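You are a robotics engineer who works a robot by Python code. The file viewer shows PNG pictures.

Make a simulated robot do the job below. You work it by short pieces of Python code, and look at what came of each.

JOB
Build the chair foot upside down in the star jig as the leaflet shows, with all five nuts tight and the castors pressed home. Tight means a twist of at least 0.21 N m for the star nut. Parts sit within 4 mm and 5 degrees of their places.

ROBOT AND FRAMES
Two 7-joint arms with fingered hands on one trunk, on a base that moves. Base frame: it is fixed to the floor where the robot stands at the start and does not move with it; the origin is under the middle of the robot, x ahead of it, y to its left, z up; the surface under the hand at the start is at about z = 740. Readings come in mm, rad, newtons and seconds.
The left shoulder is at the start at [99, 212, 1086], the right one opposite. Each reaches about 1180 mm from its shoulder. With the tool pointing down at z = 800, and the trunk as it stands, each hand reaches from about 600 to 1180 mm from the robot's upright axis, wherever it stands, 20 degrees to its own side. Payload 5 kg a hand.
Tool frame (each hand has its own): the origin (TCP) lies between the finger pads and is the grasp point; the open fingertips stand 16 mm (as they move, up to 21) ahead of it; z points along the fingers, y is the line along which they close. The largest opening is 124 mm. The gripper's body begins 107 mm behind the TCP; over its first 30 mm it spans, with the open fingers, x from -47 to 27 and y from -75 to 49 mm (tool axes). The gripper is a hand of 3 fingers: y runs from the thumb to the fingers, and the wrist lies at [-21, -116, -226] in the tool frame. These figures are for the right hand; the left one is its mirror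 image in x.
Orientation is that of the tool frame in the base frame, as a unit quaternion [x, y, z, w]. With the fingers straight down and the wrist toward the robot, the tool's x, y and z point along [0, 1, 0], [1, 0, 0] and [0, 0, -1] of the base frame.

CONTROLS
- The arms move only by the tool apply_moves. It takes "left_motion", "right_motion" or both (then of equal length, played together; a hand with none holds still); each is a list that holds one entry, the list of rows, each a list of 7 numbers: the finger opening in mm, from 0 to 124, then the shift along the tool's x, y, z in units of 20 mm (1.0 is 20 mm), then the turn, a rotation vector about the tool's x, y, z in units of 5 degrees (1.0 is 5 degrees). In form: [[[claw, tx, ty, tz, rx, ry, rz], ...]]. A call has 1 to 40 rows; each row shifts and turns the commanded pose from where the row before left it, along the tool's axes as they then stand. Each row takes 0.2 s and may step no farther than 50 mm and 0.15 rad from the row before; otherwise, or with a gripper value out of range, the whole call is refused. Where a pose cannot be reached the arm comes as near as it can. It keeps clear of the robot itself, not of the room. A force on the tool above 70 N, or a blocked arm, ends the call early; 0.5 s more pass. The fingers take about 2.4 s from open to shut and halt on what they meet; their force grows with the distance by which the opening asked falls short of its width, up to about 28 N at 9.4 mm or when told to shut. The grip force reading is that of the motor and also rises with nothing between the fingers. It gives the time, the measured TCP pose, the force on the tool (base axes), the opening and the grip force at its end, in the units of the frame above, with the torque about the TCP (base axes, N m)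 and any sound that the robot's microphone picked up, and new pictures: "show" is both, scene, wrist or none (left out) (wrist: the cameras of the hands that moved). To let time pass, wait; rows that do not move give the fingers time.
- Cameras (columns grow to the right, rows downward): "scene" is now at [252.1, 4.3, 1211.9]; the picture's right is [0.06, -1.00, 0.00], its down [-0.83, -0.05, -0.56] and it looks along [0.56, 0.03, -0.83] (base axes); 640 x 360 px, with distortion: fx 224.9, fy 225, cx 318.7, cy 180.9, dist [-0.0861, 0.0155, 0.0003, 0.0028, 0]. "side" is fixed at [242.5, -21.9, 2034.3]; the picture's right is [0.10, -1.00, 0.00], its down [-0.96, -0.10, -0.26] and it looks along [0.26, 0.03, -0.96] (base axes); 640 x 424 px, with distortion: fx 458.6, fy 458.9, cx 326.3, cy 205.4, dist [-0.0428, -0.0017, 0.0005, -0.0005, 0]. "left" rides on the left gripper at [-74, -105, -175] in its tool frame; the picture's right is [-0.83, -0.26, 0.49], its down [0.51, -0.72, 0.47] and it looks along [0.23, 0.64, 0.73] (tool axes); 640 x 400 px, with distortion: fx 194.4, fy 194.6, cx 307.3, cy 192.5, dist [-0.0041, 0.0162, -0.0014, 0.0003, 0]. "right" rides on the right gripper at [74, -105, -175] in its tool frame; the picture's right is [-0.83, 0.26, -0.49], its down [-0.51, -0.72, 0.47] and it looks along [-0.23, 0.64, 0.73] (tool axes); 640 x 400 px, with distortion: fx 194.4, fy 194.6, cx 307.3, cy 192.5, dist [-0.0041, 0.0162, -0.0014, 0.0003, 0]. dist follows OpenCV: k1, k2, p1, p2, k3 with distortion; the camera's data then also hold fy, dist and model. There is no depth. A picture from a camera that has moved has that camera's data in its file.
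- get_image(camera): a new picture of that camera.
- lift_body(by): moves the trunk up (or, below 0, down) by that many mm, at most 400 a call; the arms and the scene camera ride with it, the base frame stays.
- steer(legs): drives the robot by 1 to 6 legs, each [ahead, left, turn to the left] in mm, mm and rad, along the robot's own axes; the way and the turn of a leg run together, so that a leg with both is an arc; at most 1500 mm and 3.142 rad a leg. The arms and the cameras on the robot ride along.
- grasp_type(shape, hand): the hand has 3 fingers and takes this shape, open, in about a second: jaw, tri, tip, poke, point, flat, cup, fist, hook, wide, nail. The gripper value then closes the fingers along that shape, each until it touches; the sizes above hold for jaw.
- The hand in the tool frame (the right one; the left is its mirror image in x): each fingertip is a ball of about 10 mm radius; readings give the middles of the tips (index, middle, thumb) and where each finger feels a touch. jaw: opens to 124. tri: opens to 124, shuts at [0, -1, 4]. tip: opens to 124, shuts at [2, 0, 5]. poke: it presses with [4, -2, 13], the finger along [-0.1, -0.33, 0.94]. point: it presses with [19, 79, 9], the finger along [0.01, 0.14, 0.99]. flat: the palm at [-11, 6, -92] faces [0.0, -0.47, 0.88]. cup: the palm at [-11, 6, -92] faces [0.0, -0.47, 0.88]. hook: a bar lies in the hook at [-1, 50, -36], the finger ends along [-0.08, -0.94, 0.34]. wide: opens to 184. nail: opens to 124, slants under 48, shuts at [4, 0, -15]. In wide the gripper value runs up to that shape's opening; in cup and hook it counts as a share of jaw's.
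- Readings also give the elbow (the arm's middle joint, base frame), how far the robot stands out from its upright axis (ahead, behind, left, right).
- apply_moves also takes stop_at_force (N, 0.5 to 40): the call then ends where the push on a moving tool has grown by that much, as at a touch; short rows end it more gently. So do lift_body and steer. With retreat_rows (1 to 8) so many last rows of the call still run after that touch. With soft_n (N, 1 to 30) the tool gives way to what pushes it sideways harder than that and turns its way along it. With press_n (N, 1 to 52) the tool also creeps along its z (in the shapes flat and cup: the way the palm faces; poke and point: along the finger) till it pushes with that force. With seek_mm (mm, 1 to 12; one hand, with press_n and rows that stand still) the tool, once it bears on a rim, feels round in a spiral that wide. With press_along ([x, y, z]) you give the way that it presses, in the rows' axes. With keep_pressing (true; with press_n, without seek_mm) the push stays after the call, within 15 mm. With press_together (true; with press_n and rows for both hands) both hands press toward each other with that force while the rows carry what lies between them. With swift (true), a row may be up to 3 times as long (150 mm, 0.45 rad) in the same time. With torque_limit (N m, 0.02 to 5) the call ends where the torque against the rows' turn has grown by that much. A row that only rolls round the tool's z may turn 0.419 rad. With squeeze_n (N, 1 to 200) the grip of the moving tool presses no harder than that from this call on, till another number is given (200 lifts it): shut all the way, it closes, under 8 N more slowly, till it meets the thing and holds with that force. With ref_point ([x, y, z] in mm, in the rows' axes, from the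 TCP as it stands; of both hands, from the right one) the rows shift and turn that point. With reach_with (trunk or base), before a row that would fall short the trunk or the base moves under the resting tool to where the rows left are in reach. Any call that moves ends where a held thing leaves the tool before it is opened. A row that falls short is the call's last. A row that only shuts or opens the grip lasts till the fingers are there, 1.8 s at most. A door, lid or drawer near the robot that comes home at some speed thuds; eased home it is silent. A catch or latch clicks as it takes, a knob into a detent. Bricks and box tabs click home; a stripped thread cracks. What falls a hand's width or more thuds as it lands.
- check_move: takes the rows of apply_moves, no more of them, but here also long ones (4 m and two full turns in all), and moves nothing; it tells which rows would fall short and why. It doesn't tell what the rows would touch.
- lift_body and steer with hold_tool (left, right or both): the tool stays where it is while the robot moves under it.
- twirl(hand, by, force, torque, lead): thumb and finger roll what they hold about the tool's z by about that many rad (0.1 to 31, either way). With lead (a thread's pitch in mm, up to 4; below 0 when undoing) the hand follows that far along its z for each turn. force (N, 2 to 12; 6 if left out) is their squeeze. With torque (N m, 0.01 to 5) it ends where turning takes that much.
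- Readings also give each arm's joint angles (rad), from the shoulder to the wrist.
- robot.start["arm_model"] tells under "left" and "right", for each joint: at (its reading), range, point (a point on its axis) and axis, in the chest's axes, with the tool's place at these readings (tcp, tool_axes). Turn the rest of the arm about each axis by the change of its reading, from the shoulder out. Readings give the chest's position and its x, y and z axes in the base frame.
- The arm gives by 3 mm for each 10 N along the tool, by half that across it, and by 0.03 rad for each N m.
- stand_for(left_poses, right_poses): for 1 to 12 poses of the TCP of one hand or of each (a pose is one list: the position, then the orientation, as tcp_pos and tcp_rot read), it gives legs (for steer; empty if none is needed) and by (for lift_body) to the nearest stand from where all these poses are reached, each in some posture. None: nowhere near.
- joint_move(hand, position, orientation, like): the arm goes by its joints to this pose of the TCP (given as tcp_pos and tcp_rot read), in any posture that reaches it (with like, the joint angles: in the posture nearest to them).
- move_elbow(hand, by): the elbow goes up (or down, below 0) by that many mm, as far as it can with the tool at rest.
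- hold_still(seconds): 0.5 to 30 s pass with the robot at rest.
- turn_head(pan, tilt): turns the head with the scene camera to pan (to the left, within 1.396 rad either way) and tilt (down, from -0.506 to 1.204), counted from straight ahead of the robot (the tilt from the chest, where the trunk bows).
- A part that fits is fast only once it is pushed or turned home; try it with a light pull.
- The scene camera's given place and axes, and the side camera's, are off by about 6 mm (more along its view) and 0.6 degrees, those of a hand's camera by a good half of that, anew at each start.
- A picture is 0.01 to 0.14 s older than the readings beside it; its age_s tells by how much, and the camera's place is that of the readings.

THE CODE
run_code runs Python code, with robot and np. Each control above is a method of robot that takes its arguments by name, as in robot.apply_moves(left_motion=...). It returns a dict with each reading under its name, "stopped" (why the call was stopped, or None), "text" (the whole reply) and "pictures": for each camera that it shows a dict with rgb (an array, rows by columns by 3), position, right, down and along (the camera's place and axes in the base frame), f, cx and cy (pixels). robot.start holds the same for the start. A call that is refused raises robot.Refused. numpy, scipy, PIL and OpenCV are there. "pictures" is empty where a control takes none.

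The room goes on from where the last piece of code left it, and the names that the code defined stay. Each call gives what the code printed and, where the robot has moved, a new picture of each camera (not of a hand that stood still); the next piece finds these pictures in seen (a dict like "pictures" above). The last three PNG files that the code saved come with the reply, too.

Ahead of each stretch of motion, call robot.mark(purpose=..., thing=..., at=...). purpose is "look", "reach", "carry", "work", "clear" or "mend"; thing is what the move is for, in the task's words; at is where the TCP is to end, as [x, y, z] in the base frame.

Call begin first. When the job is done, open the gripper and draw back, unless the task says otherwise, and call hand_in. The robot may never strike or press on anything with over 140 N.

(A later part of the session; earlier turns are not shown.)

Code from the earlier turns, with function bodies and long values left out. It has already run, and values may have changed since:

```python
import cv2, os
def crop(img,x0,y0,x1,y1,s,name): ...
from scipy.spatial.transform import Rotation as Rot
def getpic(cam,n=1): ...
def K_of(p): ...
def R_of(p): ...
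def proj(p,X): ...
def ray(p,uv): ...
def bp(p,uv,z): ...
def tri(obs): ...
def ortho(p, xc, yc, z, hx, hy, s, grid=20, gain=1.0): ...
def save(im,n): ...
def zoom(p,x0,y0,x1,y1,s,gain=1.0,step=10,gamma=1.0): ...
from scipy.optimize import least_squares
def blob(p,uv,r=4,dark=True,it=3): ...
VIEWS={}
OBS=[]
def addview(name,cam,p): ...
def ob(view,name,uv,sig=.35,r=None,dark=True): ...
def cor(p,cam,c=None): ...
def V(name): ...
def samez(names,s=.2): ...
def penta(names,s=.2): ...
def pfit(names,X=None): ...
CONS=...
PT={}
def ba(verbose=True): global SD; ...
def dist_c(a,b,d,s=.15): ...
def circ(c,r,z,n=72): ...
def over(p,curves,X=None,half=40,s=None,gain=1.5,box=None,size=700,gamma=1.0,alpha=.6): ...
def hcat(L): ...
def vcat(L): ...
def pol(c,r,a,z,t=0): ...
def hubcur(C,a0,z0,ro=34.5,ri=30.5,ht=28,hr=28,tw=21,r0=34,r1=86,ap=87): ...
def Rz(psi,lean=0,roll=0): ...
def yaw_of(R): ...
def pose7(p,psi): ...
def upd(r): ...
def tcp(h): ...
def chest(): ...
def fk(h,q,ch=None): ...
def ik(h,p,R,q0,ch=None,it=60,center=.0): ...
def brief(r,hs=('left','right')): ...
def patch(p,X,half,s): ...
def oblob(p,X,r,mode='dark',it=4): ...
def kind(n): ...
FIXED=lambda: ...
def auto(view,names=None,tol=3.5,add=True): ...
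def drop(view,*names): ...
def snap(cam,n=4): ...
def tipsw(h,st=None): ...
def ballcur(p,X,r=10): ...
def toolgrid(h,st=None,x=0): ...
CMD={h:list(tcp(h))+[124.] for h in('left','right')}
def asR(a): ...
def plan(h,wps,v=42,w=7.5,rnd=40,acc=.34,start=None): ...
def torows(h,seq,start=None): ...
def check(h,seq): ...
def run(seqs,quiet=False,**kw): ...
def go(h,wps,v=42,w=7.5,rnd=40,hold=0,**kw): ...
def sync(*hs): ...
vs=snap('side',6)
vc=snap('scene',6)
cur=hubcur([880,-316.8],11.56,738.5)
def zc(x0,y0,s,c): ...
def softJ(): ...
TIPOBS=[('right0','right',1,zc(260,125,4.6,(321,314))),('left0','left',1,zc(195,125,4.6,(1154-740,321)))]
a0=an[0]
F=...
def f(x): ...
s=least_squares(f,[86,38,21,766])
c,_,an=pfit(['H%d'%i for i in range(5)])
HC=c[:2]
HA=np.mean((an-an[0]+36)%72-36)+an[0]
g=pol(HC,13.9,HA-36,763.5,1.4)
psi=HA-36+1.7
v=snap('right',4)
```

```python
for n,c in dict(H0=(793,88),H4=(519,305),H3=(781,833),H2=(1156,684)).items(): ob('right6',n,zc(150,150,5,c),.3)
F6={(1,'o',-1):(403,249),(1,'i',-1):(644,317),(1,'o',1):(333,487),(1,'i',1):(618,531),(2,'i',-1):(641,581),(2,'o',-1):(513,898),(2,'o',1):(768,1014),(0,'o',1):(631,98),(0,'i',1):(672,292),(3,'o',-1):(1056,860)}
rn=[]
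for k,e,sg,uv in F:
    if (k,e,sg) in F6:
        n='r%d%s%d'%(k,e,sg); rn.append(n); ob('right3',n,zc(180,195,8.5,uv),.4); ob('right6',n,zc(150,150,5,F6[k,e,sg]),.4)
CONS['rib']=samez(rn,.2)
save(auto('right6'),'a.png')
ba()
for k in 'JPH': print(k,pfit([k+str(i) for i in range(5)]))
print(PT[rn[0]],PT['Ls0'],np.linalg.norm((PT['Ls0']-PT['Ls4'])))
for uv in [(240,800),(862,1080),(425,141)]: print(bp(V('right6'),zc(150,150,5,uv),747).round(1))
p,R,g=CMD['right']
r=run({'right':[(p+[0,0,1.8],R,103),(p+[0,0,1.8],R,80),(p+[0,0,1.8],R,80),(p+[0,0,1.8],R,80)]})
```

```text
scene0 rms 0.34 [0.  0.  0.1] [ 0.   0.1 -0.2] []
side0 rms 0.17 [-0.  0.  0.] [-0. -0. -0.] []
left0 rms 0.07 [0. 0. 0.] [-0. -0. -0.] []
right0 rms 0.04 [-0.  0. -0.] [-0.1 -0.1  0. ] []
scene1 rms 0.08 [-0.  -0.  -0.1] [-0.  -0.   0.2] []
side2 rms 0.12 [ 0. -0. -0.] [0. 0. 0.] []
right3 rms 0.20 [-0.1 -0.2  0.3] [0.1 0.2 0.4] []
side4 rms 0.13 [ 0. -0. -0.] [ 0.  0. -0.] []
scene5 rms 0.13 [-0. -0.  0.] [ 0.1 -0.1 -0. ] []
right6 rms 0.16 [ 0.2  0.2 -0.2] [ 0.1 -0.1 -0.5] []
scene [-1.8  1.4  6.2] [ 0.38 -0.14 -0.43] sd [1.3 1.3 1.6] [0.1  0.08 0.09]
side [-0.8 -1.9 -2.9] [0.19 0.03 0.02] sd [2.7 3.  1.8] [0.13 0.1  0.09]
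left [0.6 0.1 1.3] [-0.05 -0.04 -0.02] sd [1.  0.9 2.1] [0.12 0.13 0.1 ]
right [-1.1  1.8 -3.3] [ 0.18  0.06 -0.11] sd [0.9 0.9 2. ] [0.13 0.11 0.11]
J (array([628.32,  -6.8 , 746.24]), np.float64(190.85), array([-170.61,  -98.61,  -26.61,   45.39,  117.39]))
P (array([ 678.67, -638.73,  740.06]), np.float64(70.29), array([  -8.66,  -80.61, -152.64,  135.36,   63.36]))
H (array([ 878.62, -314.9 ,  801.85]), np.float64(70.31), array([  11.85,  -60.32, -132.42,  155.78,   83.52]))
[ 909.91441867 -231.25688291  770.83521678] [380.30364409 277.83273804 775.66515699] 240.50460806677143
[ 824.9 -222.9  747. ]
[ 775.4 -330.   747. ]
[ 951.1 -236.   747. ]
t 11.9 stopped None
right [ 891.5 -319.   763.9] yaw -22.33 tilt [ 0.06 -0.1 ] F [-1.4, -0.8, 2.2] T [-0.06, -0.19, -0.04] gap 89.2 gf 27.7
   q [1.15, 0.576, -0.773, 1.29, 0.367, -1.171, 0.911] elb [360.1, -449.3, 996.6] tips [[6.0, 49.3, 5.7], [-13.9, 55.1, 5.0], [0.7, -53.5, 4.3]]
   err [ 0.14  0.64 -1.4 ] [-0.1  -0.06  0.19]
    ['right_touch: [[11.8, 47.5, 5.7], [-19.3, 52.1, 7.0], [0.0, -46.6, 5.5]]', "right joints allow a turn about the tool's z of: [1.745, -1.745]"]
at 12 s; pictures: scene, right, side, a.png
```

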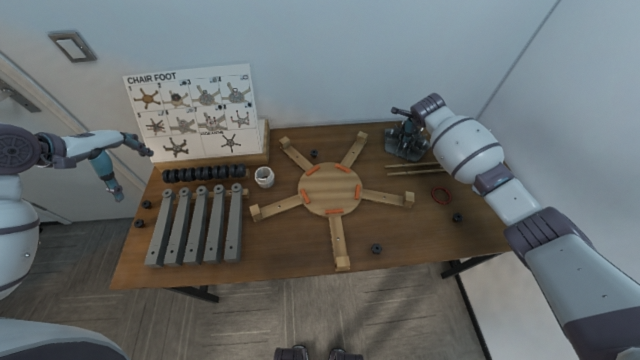

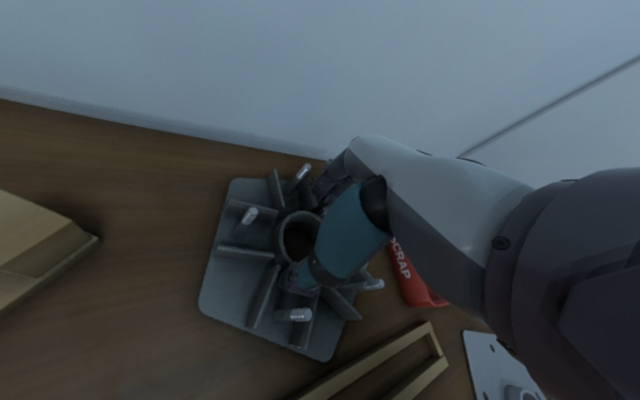

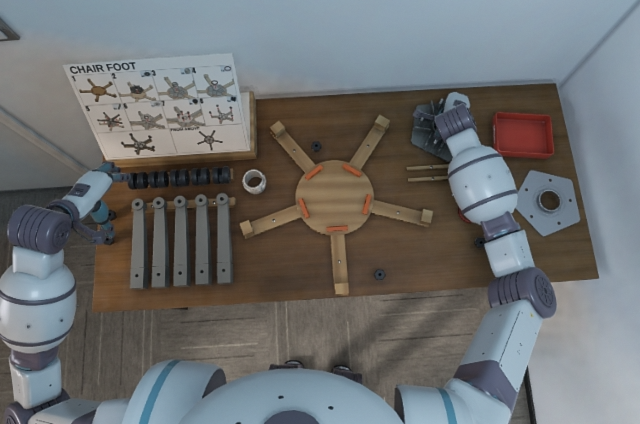

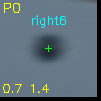

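```python
v7=snap('right',4)
robot.mark(purpose='carry',thing='hub',at=[642,-5,773])
p,R,g=CMD['right']
r=go('right',[(p+[0,0,15],None,None,10),(p+[-8,10,62],None,None,25)],rnd=10)
v8=snap('right',4); print(v7,v8)
save(hcat([zoom(V(v7),180,150,400,380,3.6,2.6),zoom(V(v8),180,150,400,380,3.6,2.6)]),'a.png')
```

```text
t 13.4 stopped None
right [ 882.9 -309.3  826.3] yaw -22.33 tilt [ 0.16 -0.03] F [0.2, -0.3, -4.2] T [-0.03, -0.05, -0.02] gap 89.3 gf 26.4
   q [1.182, 0.609, -0.757, 1.407, 0.401, -1.292, 0.913] elb [363.7, -465.6, 1012.5] tips [[7.0, 49.7, 5.1], [-13.9, 55.1, 5.0], [-0.2, -52.4, 4.8]]
   err [-0.46  0.34 -1.  ] [-0.03 -0.16  0.19]
    ['right_touch: [[11.8, 46.6, 5.4], [-20.3, 51.7, 4.7], [0.0, -45.7, 4.1]]', "right joints allow a turn about the tool's z of: [1.92, -2.094]"]
right7 right8
at 13 s; pictures: scene, right, side, a.png
```

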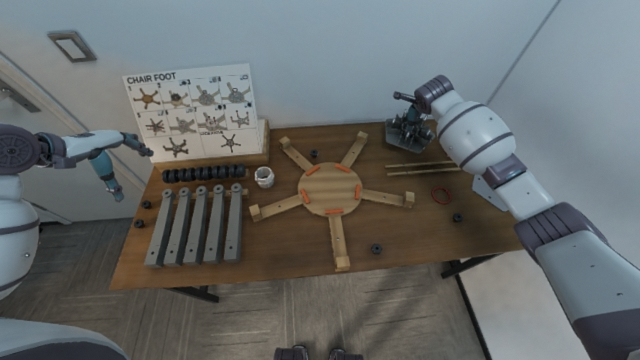

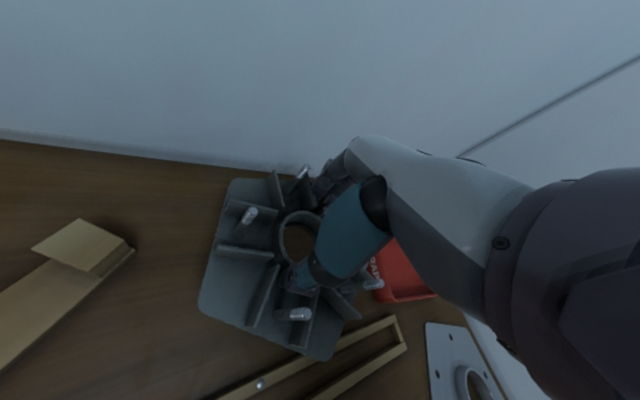

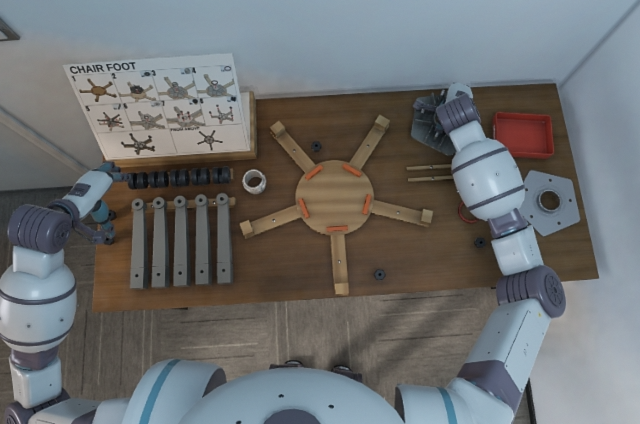

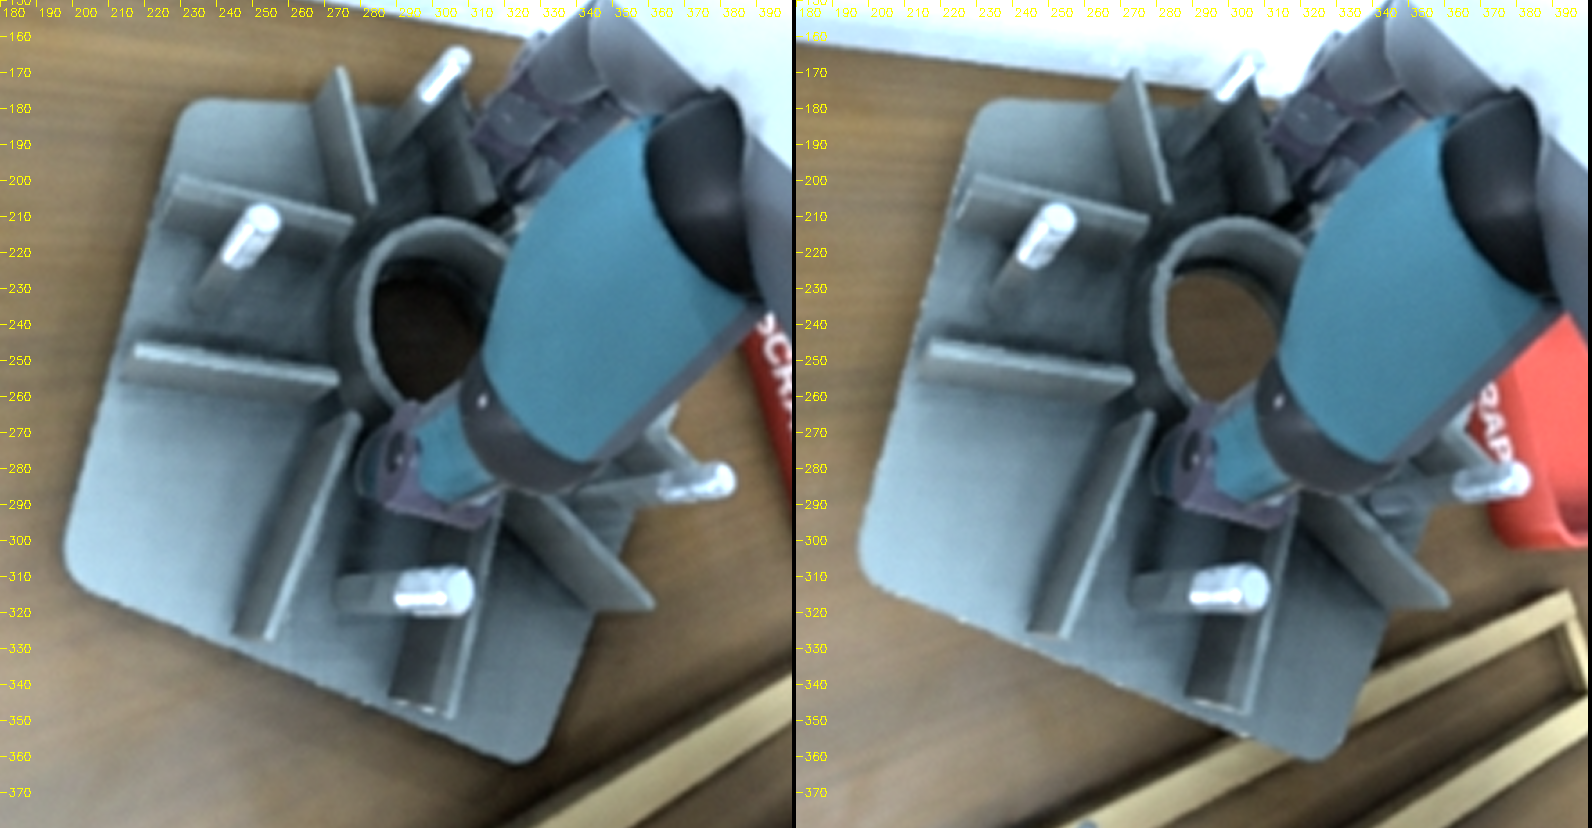

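```python
c,_,an=pfit(['H%d'%i for i in range(5)]); HC=c[:2]; HA=np.mean((an-an[0]+36)%72-36)+an[0]
ZT=738.5
HUBM={n:Rot.from_euler('z',-HA,degrees=True).apply(PT[n]-[*HC,ZT]) for n in ['H0','H1','H2','H3','H4']+rn}
def pnp(p,M,uvs,t0,R0,tiltsig=None):
    def f(x):
        R=Rot.from_rotvec(x[3:])*R0
        e=(proj(p,R.apply(M)+t0+x[:3])-uvs).ravel()/.3
        return np.r_[e,x[3:5]/np.radians(tiltsig)] if tiltsig else e
    s=least_squares(f,np.zeros(6),x_scale=[1,1,1,.01,.01,.01]); print('pnp rms',round(float(np.sqrt((s.fun[:2*len(M)]**2).mean())*.3),2))
    return t0+s.x[:3],Rot.from_rotvec(s.x[3:])*R0
f8={'H0':(456,62),'H4':(264,217),'H3':(456,588),'H2':(721,479),'r1o-1':(178,181),'r1i-1':(352,221),'r1o1':(132,349),'r1i1':(337,378),'r2i-1':(354,416),'r2o-1':(267,636),'r2o1':(452,714),'r0o1':(340,69),'r0i1':(372,202),'r3o-1':(651,602)}
t,Rh=pnp(V(v8),np.array([HUBM[n] for n in f8]),np.array([zc(180,150,3.6,c) for c in f8.values()]),np.array([*HC,800.]),Rot.from_euler('z',HA,degrees=True))
print(t,Rh.as_euler('ZYX',degrees=True))
save(auto(v8),'a.png')
def inhand(h,t,Ro): p,R=tcp(h); return R.inv().apply(t-p),R.inv()*Ro
def tcp_for(ih,t,Ro): R=Ro*ih[1].inv(); return np.array(t)-R.apply(ih[0]),R
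def RZ(a): return Rot.from_euler('z',a,degrees=True)
IH=inhand('right',t,Rh); print(IH[0])
c,_,an=pfit(['J%d'%i for i in range(5)]); JC=c[:2]; JA=an[3]; print(JC,JA)
pt,Rt=tcp_for(IH,[*JC,775],RZ(JA)); print(pt,yaw_of(Rt))
sync('right')
s=plan('right',[(pt+[40,-50,40],Rt,None),(pt,None,None,20)],v=36,rnd=30); print(len(s),check('right',s))
r=run({'right':s})
v9=snap('right',6); vs=snap('side',4); vc=snap('scene',4)
save(vcat([auto(x) for x in[v9,vs,vc]]),'a.png'); softJ()
save(zoom(V(v9),100,120,420,400,4.6,2.0),'b.png')
```

```text
pnp rms 0.46
[ 872.34431045 -305.24747476  800.58968801] [12.81138773  0.55517588  0.03249431]
[ -0.27675142 -11.37509882  25.67871143]
[628.32  -6.8 ] 45.39
[639.21121753  -4.69848397 800.8036954 ] 10.242762081607065
16 every row is in reach
right fingertips at the last pose, as now bent (base frame): [[688.0, 11.0, 797.0], [696.0, -8.0, 796.0], [588.0, -14.0, 796.0]]
t 17.1 stopped None
right [638.4  -4.7 798.4] yaw 10.14 tilt [0.54 0.29] F [0.2, 0.4, -4.4] T [0.02, -0.05, 0.01] gap 89.2 gf 26.9
   q [0.981, 0.522, -0.997, 1.997, 0.271, -1.417, 0.911] elb [312.6, -424.5, 939.6] tips [[7.0, 49.7, 5.1], [-14.6, 55.5, 4.6], [-0.2, -52.4, 4.8]]
   err [-0.81 -0.   -2.4 ] [-0.14  0.02 -0.11]
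    ['right_touch: [[12.5, 46.1, 5.0], [-19.8, 52.7, 4.9], [-0.2, -46.0, 3.5]]', "right joints allow a turn about the tool's z of: [0.873, -4.014]"]
at 17 s; pictures: scene, right, side, a.png, b.png
```

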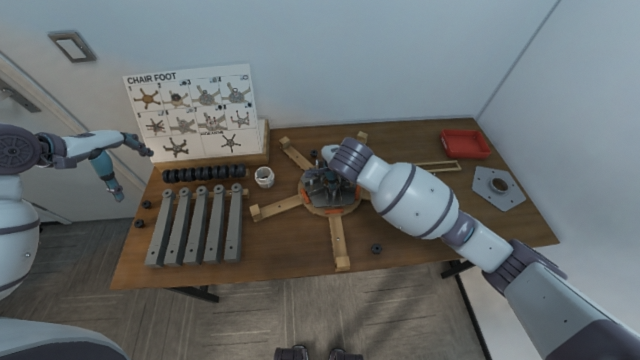

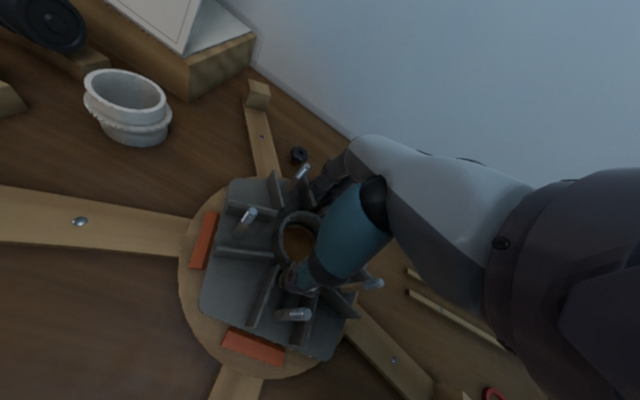

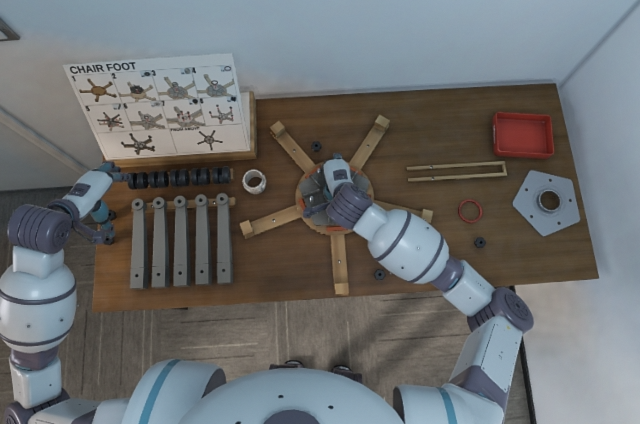

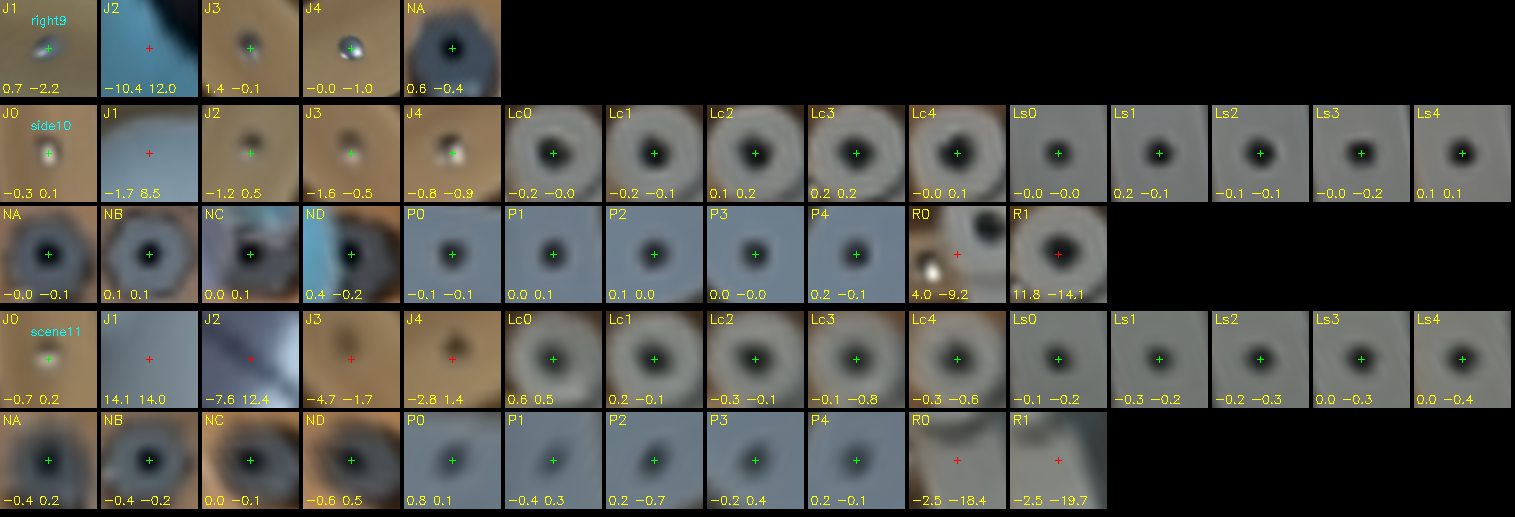

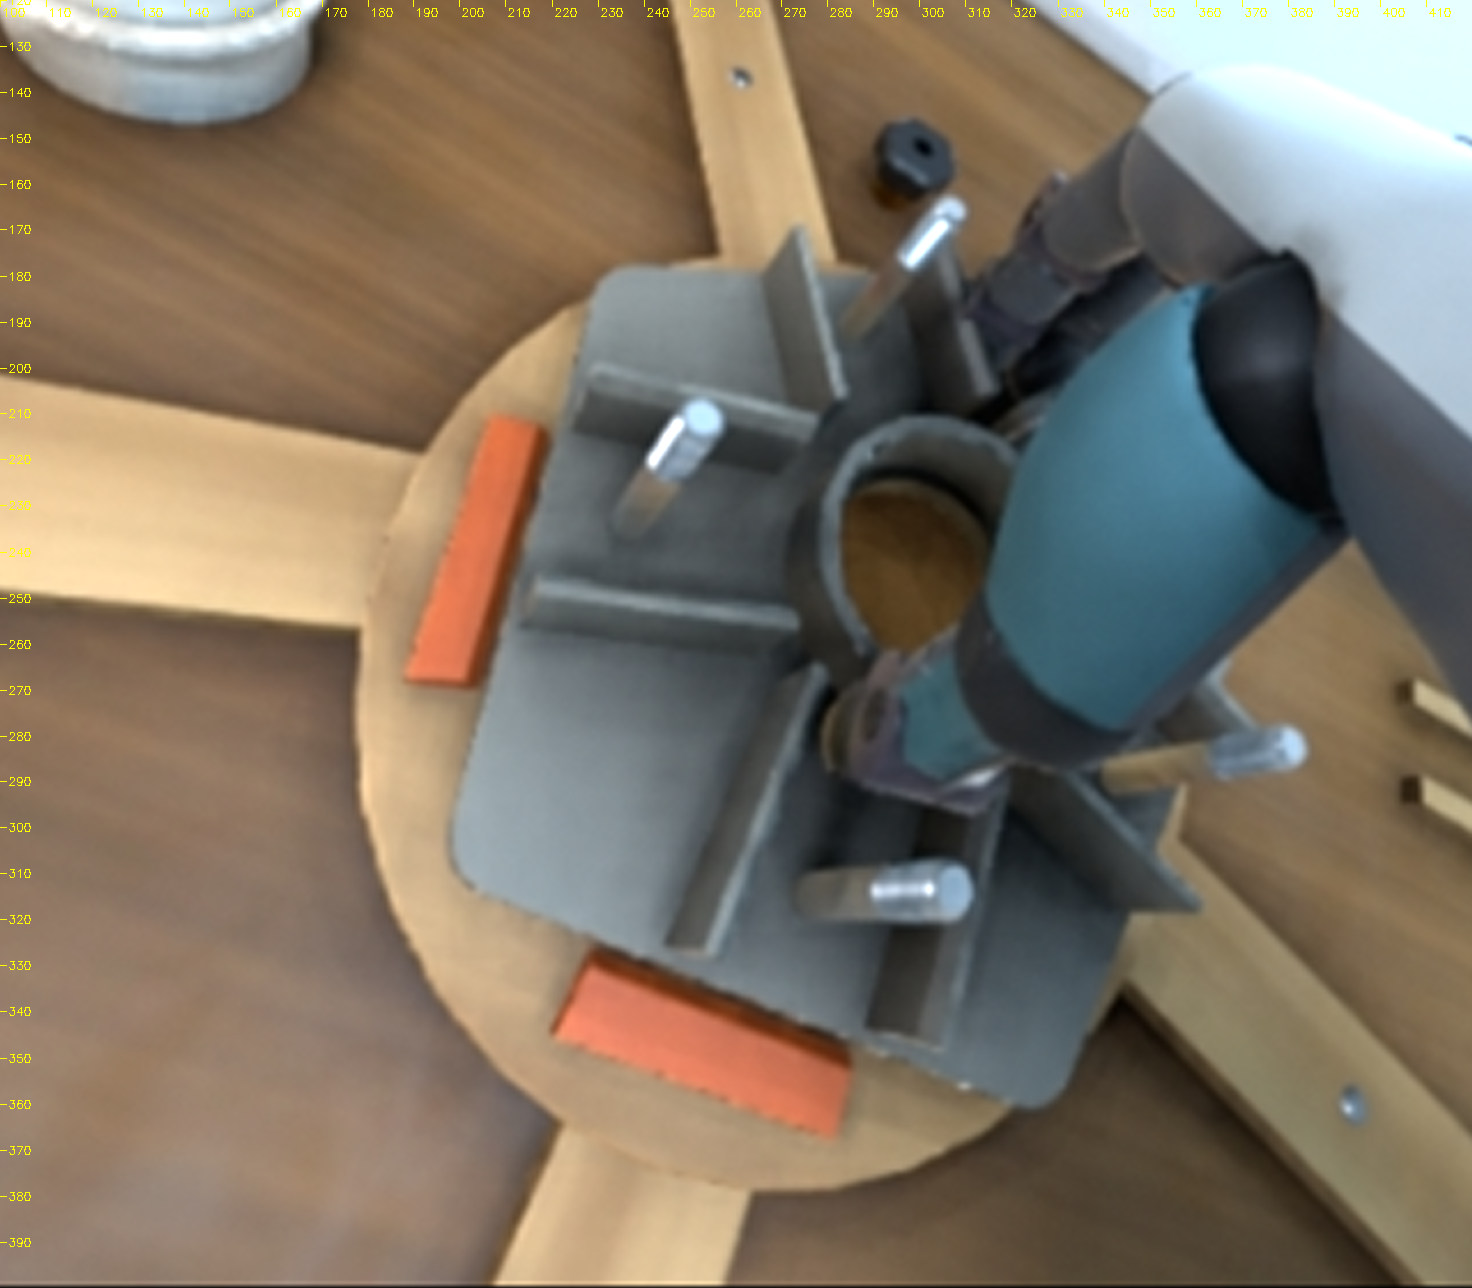

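```python
ob(v9,'J1',zc(100,120,4.6,(1352,1104)),.4); ob(v9,'J3',zc(100,120,4.6,(741,77)),.4)
for vv,z_,d in[(v9,(100,120,4.6),{'S4a':(490,416),'S4b':(404,681),'S0a':(552,1032),'S0b':(837,1138)}),
  ('right0',(0,130,3.4),{'S4a':(172,628),'S4b':(52,869),'S3b':(404,443),'S3a':(572,399),'S2b':(716,436),'S2a':(781,526),'S1b':(774,688),'S1a':(674,853)}),
  ('left0',(400,0,6),{'S4a':(893,647),'S4b':(1292,655),'S3b':(692,532),'S3a':(713,398)})]:
    for n,c in d.items():
        if n not in PT: PT[n]=bp(V(vv),zc(*z_,c),752)
        ob(vv,n,zc(*z_,c),.5)
SN=['S%d%s'%(i,e) for i in range(5) for e in 'ab']
def jigcons(X):
    Z=np.array([X['J%d'%i][0]+1j*X['J%d'%i][1] for i in range(5)]); c=Z.mean(); w=np.exp(2j*np.pi*np.arange(5)/5); a=((Z-c)/w).mean(); a/=abs(a)
    L=np.array([(X[n][0]+1j*X[n][1]-c)/(a*w[int(n[1])]) for n in SN]); L=np.array([l if n[2]=='b' else l.conjugate() for l,n in zip(L,SN)])
    global SL; SL=L.mean(); e=L-SL
    return list(e.real/.1)+list(e.imag/.1)+samez(SN,.1)(X)
CONS['S']=jigcons
ba()
c,rr,an=pfit(['J%d'%i for i in range(5)]); JC=c[:2]; JA=an[3]; print(c,rr,JA,SL,PT['S0a'])
for k in 'PH': print(k,pfit([k+str(i) for i in range(5)]))
print(np.linalg.norm((PT['Ls0']-PT['Ls4'])),PT['Ls0'])
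c,_,an=pfit(['H%d'%i for i in range(5)]); HC=c[:2]; HA=np.mean((an-an[0]+36)%72-36)+an[0]
HUBM={n:Rot.from_euler('z',-HA,degrees=True).apply(PT[n]-[*HC,ZT]) for n in ['H0','H1','H2','H3','H4']+rn}
f9={'H0':(951,209),'H4':(702,417),'H3':(953,892),'H2':(1289,747),'r1o-1':(594,370),'r1i-1':(818,420),'r1o1':(535,584),'r1i1':(798,621),'r2i-1':(820,670),'r2o-1':(708,952),'r2o1':(945,1047),'r0o1':(801,228),'r0i1':(842,396),'r3o-1':(1199,906)}
t,Rh=pnp(V(v9),np.array([HUBM[n] for n in f9]),np.array([zc(100,120,4.6,c) for c in f9.values()]),np.array([*JC,773.]),RZ(JA))
print(t,Rh.as_euler('ZYX',degrees=True))
```

```text
scene0 rms 0.33 [-0.   0.1  0. ] [-0.   0.  -0.2] []
side0 rms 0.18 [-0.  0.  0.] [-0. -0. -0.] []
left0 rms 0.25 [ 0. -0.  0.] [-0.1 -0.  -0. ] [('S3a', [0.5, 1.0])]
right0 rms 0.41 [ 0.1  0.1 -0.1] [-0.1 -0.1 -0.5] [('S4a', [1.3, -0.7]), ('S1a', [1.1, 0.1])]
scene1 rms 0.09 [ 0.   0.  -0.1] [-0.1  0.   0.1] []
side2 rms 0.13 [ 0. -0. -0.] [0. 0. 0.] []
right3 rms 0.20 [-0.  -0.2  0.1] [-0.1  0.7  0.2] []
side4 rms 0.15 [ 0. -0. -0.] [ 0.  0. -0.] []
scene5 rms 0.14 [ 0.  -0.   0.1] [ 0.1 -0.1 -0.1] []
right6 rms 0.16 [ 0.4  0.3 -0.4] [-0.1  0.4 -0.7] []
right8 rms 0.15 [-0.3 -0.1  0.3] [ 0.7 -0.9  0.3] []
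right9 rms 0.43 [-0.2 -0.1  0. ] [-0.2 -0.1  0.5] [('S0b', [-1.2, 0.0])]
side10 rms 0.13 [-0.  0.  0.] [-0. -0. -0.] []
scene11 rms 0.10 [-0. -0. -0.] [ 0.  -0.   0.1] []
scene [-1.2  1.   5.7] [ 0.37 -0.19 -0.48] sd [1.2 1.3 1.5] [0.1  0.07 0.08]
side [ 0.1 -1.9 -2.8] [ 0.19 -0.01 -0.04] sd [2.5 2.9 1.5] [0.13 0.1  0.09]
left [ 0.8 -0.6  0.5] [-0.15 -0.   -0.06] sd [1.  0.9 2. ] [0.11 0.13 0.09]
right [-1.6  1.3 -3.4] [ 0.13  0.07 -0.16] sd [0.7 0.7 1.8] [0.1  0.09 0.09]
[628.21  -6.97 747.08] 190.53 45.46 (102.81419028412694+30.070736589880337j) [521.87123442   5.7941053  753.89507109]
P (array([ 678.84, -638.08,  741.21]), np.float64(70.22), array([  -8.58,  -80.56, -152.56,  135.42,   63.41]))
H (array([ 878.65, -314.44,  802.28]), np.float64(70.24), array([  11.88,  -60.29, -132.38,  155.8 ,   83.55]))
240.37399338751038 [379.76029553 277.12172886 776.72721581]
pnp rms 0.5
[628.06741113  -6.96625222 772.56636123] [45.7291149  -0.57894541 -0.23432828]
at 17 s; pictures: none, as the robot has not moved
```

```python
IH=inhand('right',t,Rh)
pt,Rt=tcp_for(IH,[*JC,744.5],RZ(JA)); print(pt,yaw_of(Rt),np.degrees(Rt.as_matrix()[:2,2]))
sync('right')
r=go('right',[(pt+[0,0,14],Rt,None,6),(pt,None,None,2.5)],rnd=3,stop_at_force=7)
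print(r['text'][:300])
v10=snap('right',4)
save(zoom(V(v10),150,130,420,400,4.6,2.0),'b.png')
```

```text
[638.81089975  -4.64038502 770.21903969] 9.871300080628707 [-0.02836     0.04134601]
t 19.7 stopped stopped in row 9 (right hand): the force on the tool changed by as much as was asked; the commanded pose now lies on the row's line, as far along as the tool got
right [639.3  -3.3 776.4] yaw 9.82 tilt [0.24 0.1 ] F [0.6, -0.4, -3.0] T [0.01, -0.26, 0.0] gap 89.3 gf 27.2
   q [0.96, 0.515, -1.002, 1.958, 0.251, -1.384, 0.908] elb [303.7, -421.6, 929.0] tips [[6.4, 50.0, 6.0], [-14.6, 55.5, 4.6], [-0.2, -52.4, 4.8]]
   err [0.49 1.34 6.18] [ 0.06 -0.26 -0.05]
    ['right_touch: [[13.4, 46.4, 6.5], [-19.3, 51.8, 6.1], [0.1, -46.0, 4.0]]', "right joints allow a turn about the tool's z of: [1.571, -4.014]", "stopped in row 9 (right hand): the force on the tool changed by as much as was asked; the commanded pose now lies on the row's line, as far along as the tool got"]
t: 19.7
left_tcp_pos: [488.3, 515.1, 978.0]
left_tcp_rot: [0.707, 0.707, -0.001, 0.0]
left_wrist_force: [-0.3, 0.7, -0.6]
left_torque: [0.02, 0.02, -0.02]
left_finger_gap: 123.6
left_grip_force: 0.1
left_shape: jaw
left_fingertips: [[-9.4, 70.7, 4.3], [16.1, 71.1, 4.8], [-0.6, -71.8, 2.0]]
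left_join
at 20 s; pictures: scene, right, side, b.png
```

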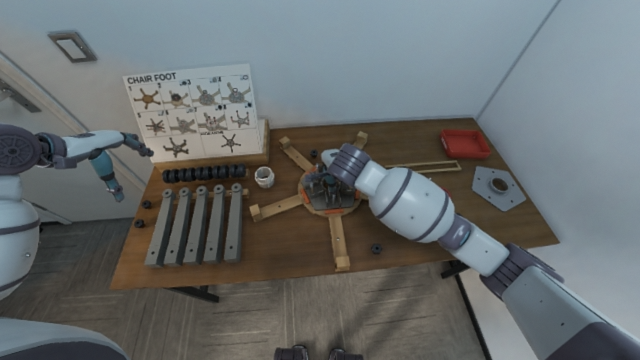

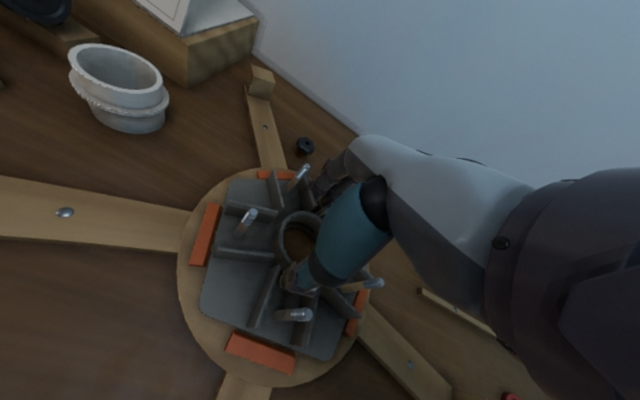

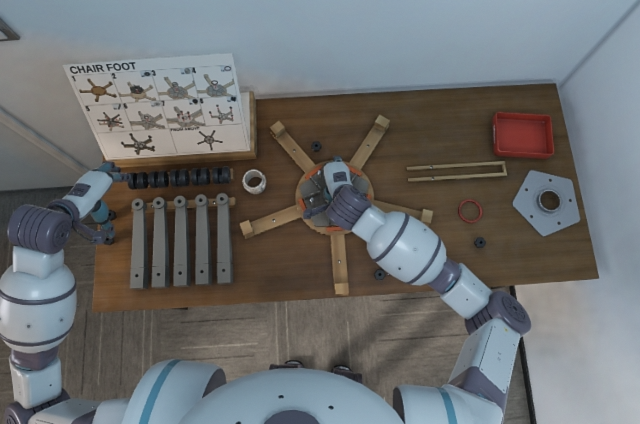

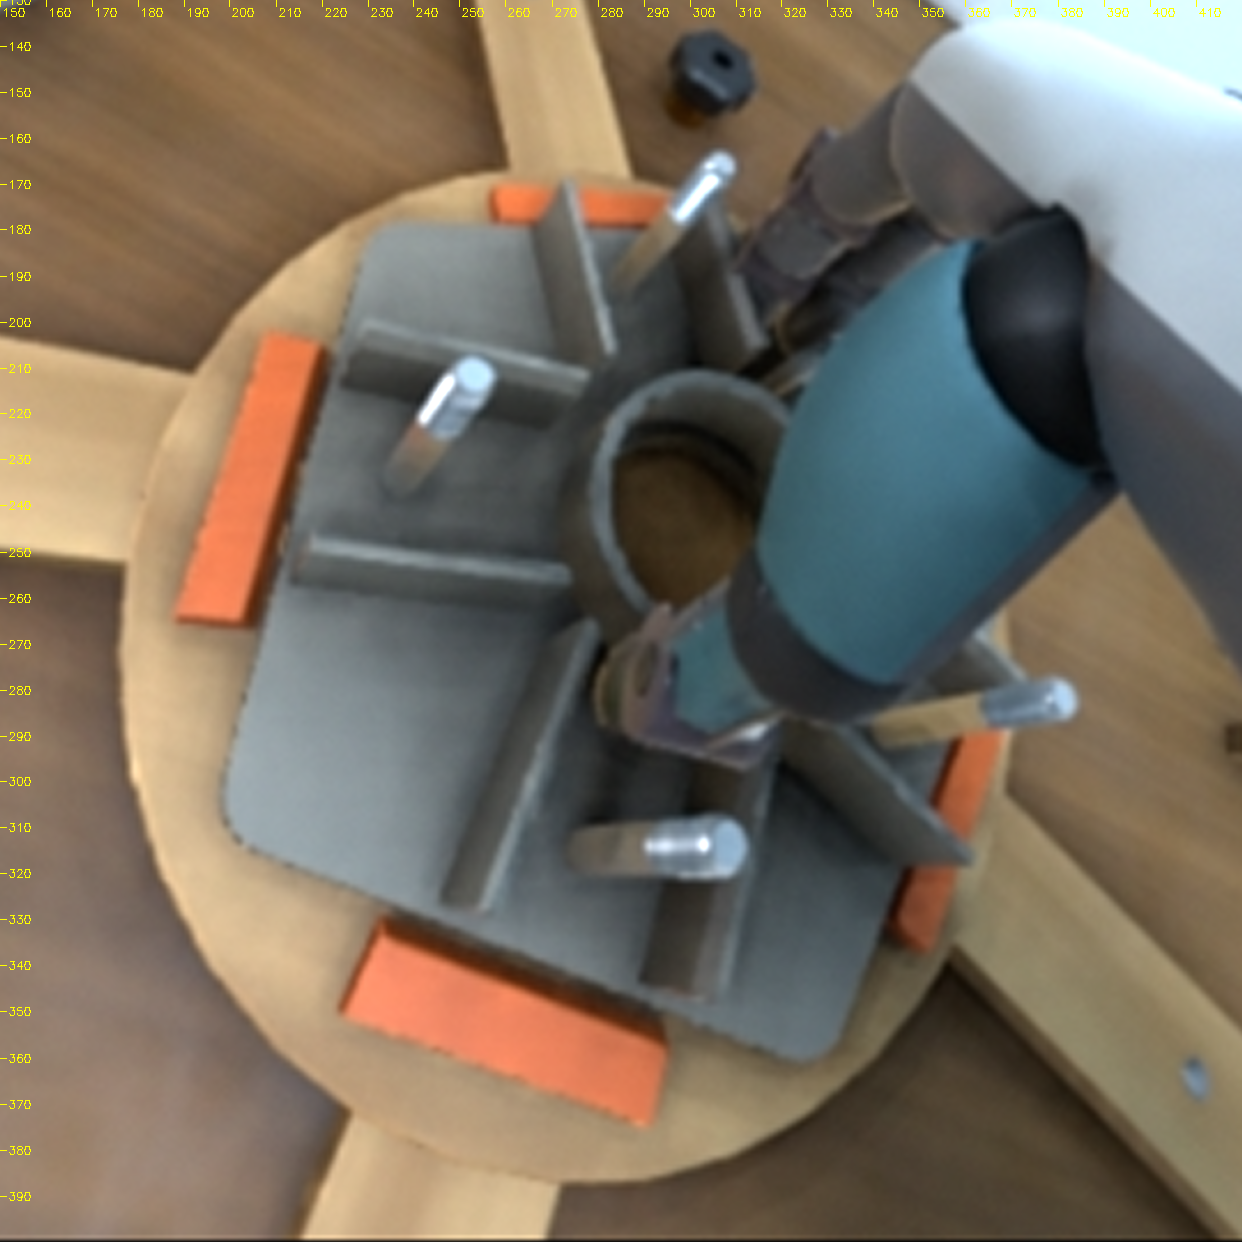

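```python
sync('right'); p,R,g=CMD['right']
q=np.array([pt[0]-.6,pt[1]-.2,p[2]])
r=run({'right':[(q,Rt,g)]*2+[(q-[0,0,1.2*k],Rt,g) for k in range(1,7)]},stop_at_force=10)
```

```text
t 21.8 stopped stopped in row 8 (right hand): the force on the tool changed by as much as was asked; the commanded pose now lies on the row's line, as far along as the tool got
right [639.8  -5.1 776.7] yaw 10.14 tilt [0.32 0.03] F [-0.3, 0.1, -2.2] T [0.01, -0.21, 0.04] gap 89.4 gf 28.4
   q [0.956, 0.518, -0.998, 1.962, 0.253, -1.381, 0.904] elb [304.7, -423.6, 928.7] tips [[7.9, 50.2, 5.6], [-14.6, 55.5, 4.6], [1.5, -52.6, 4.2]]
   err [ 1.59 -0.26  7.5 ] [-0.01 -0.35  0.27]
    ['right_touch: [[13.4, 47.5, 5.5], [-19.6, 51.9, 5.4], [1.1, -46.8, 3.7]]', "right joints allow a turn about the tool's z of: [1.571, -4.014]", "stopped in row 8 (right hand): the force on the tool changed by as much as was asked; the commanded pose now lies on the row's line, as far along as the tool got"]
at 22 s; pictures: scene, side
```

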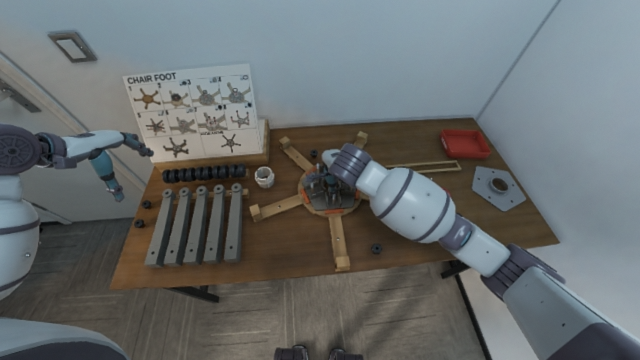

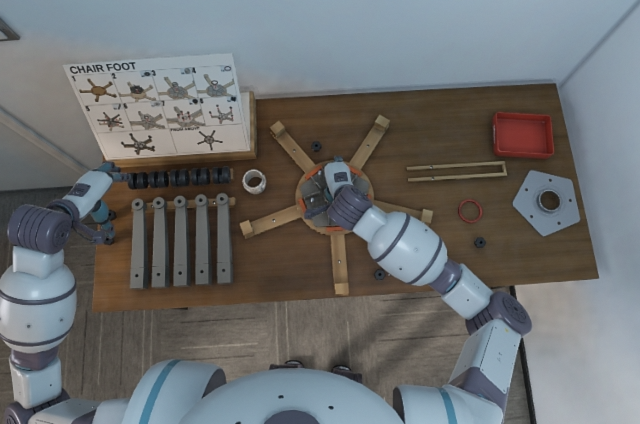

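```python
def efind(p,X,D,rng=3,pol_=0,chan=None,n_avg=3):
    """X: points (N,3), D: edge directions (N,3). returns pixel hits, normals, strength"""
    src=p.get('f32',p['rgb']).astype(np.float32)
    uv=proj(p,X); t=proj(p,X+D*.5)-uv; t/=np.linalg.norm(t,axis=1,keepdims=True)+1e-9; nrm=np.stack([-t[:,1],t[:,0]],1)
    ks=np.arange(-rng-1,rng+1.01,.25); prof=0
    for a in np.linspace(-1,1,n_avg):
        G=(uv[:,None]+nrm[:,None]*ks[None,:,None]+t[:,None]*a).astype(np.float32); G=np.nan_to_num(G,nan=-5)
        prof=prof+cv2.remap(src,G[...,0],G[...,1],cv2.INTER_CUBIC)/n_avg
    gr=(prof[:,6:]-prof[:,:-6]); k2=ks[3:-3]
    if chan is not None: m=gr@np.array(chan,float); m=m*pol_ if pol_ else abs(m)
    elif pol_: m=gr.mean(2)*pol_
    else: m=np.linalg.norm(gr,axis=2)/1.73
    i=np.argmax(m,1); ok=(i>0)&(i<len(k2)-1); ii=np.clip(i,1,len(k2)-2); r_=np.arange(len(X))
    a,b,c=m[r_,ii-1],m[r_,ii],m[r_,ii+1]; off=k2[ii]+.25*.5*(a-c)/np.minimum(a-2*b+c,-1e-6)
    H,W=src.shape[:2]; ok&=(uv[:,0]>3)&(uv[:,0]<W-4)&(uv[:,1]>3)&(uv[:,1]<H-4)
    return uv+nrm*off[:,None],nrm,np.where(ok,b,0)
def seg(A,B,n=8,m=.08):
    t=np.linspace(m,1-m,n)[:,None]; A=np.array(A,float);B=np.array(B,float); d=(B-A)/np.linalg.norm(B-A)
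    return A+(B-A)*t,np.tile(d,(n,1))
def arc(c,r,z,a0,a1,n=12):
    t=np.radians(np.linspace(a0,a1,n)); return np.stack([c[0]+r*np.cos(t),c[1]+r*np.sin(t),z+0*t],1),np.stack([-np.sin(t),np.cos(t),0*t],1)
def efit(model,x0,prior,rngs=(3,2,1.5),thr=6,sig=.3,ret=False):
    """model(x)-> list of (view dict, X, D, opts)"""
    x0=np.array(x0,float); x=x0.copy(); prior=np.array(prior,float)
    for rng in rngs:
        hits=[efind(p,X,D,rng,**o) for p,X,D,o in model(x)]
        def f(x):
            return np.concatenate([(((proj(p,X)-h)*n).sum(1)/sig)[s>thr] for (p,X,D,o),(h,n,s) in zip(model(x),hits)]+[(x-x0)/prior])
        s=least_squares(f,x,loss='cauchy',f_scale=1.5,x_scale=np.minimum(prior,1)); x=s.x
    e=s.fun[:-len(x)]*sig; sd=np.sqrt(np.diag(np.linalg.pinv(s.jac.T@s.jac)))
    print('efit n',len(e),'med %.2f'%np.median(abs(e)),'out',int((abs(e)>1).sum()),'x',x.round(2),'sd',sd.round(2))
    global HITS; HITS=[(p,X,h[s_>thr]) for (p,X,D,o),(h,n,s_) in zip(model(x),hits)]
    return x
def showfit(p,box,s,gain=2,extra=[]):
    L=[(X,1) for q,X,h in HITS if q is p]; im=over(p,L+extra,box=box,s=s,gain=gain,alpha=.6)
    for q,X,h in HITS:
        if q is p:
            for u in h: cv2.circle(im,tuple(np.round((u-box[:2])*s*16).astype(int).tolist()),24,(255,0,0),-1,cv2.LINE_AA,4)
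    return im
v11=snap('right',8)
def hubedges(p,t,R,ap,hb,hr,tw,ks=(0,1,2,3)):
    L=[]; o=[0,0]
    def add(XD,**k): L.append((p,R.apply(XD[0])+t,R.apply(XD[1]),k))
    for k,ts in[(0,[(30,52)]),(1,[(-52,-30),(30,52)]),(2,[(-52,-30),(32,52)]),(3,[(-52,-32)])]:
        for a,b in ts: add(seg(pol(o,ap,72*k,hb,a),pol(o,ap,72*k,hb,b),6,0))
    return L
pA,pB=V('right3'),V('right6')
save(hcat([over(V(v11),hubcur(JC,JA,750.7,hr=31,ht=30,tw=22.3,r0=38.5,r1=87,ap=88),box=(170,150,400,390),s=3.4,gain=2),zoom(V(v11),170,150,400,390,3.4,2)]),'a.png')
save(zoom(V(v11),190,270,380,390,8,2.2),'b.png')
save(zoom(V(v11),180,155,330,280,9,2.2),'c.png')
```

```text
at 22 s; pictures: a.png, b.png, c.png
```

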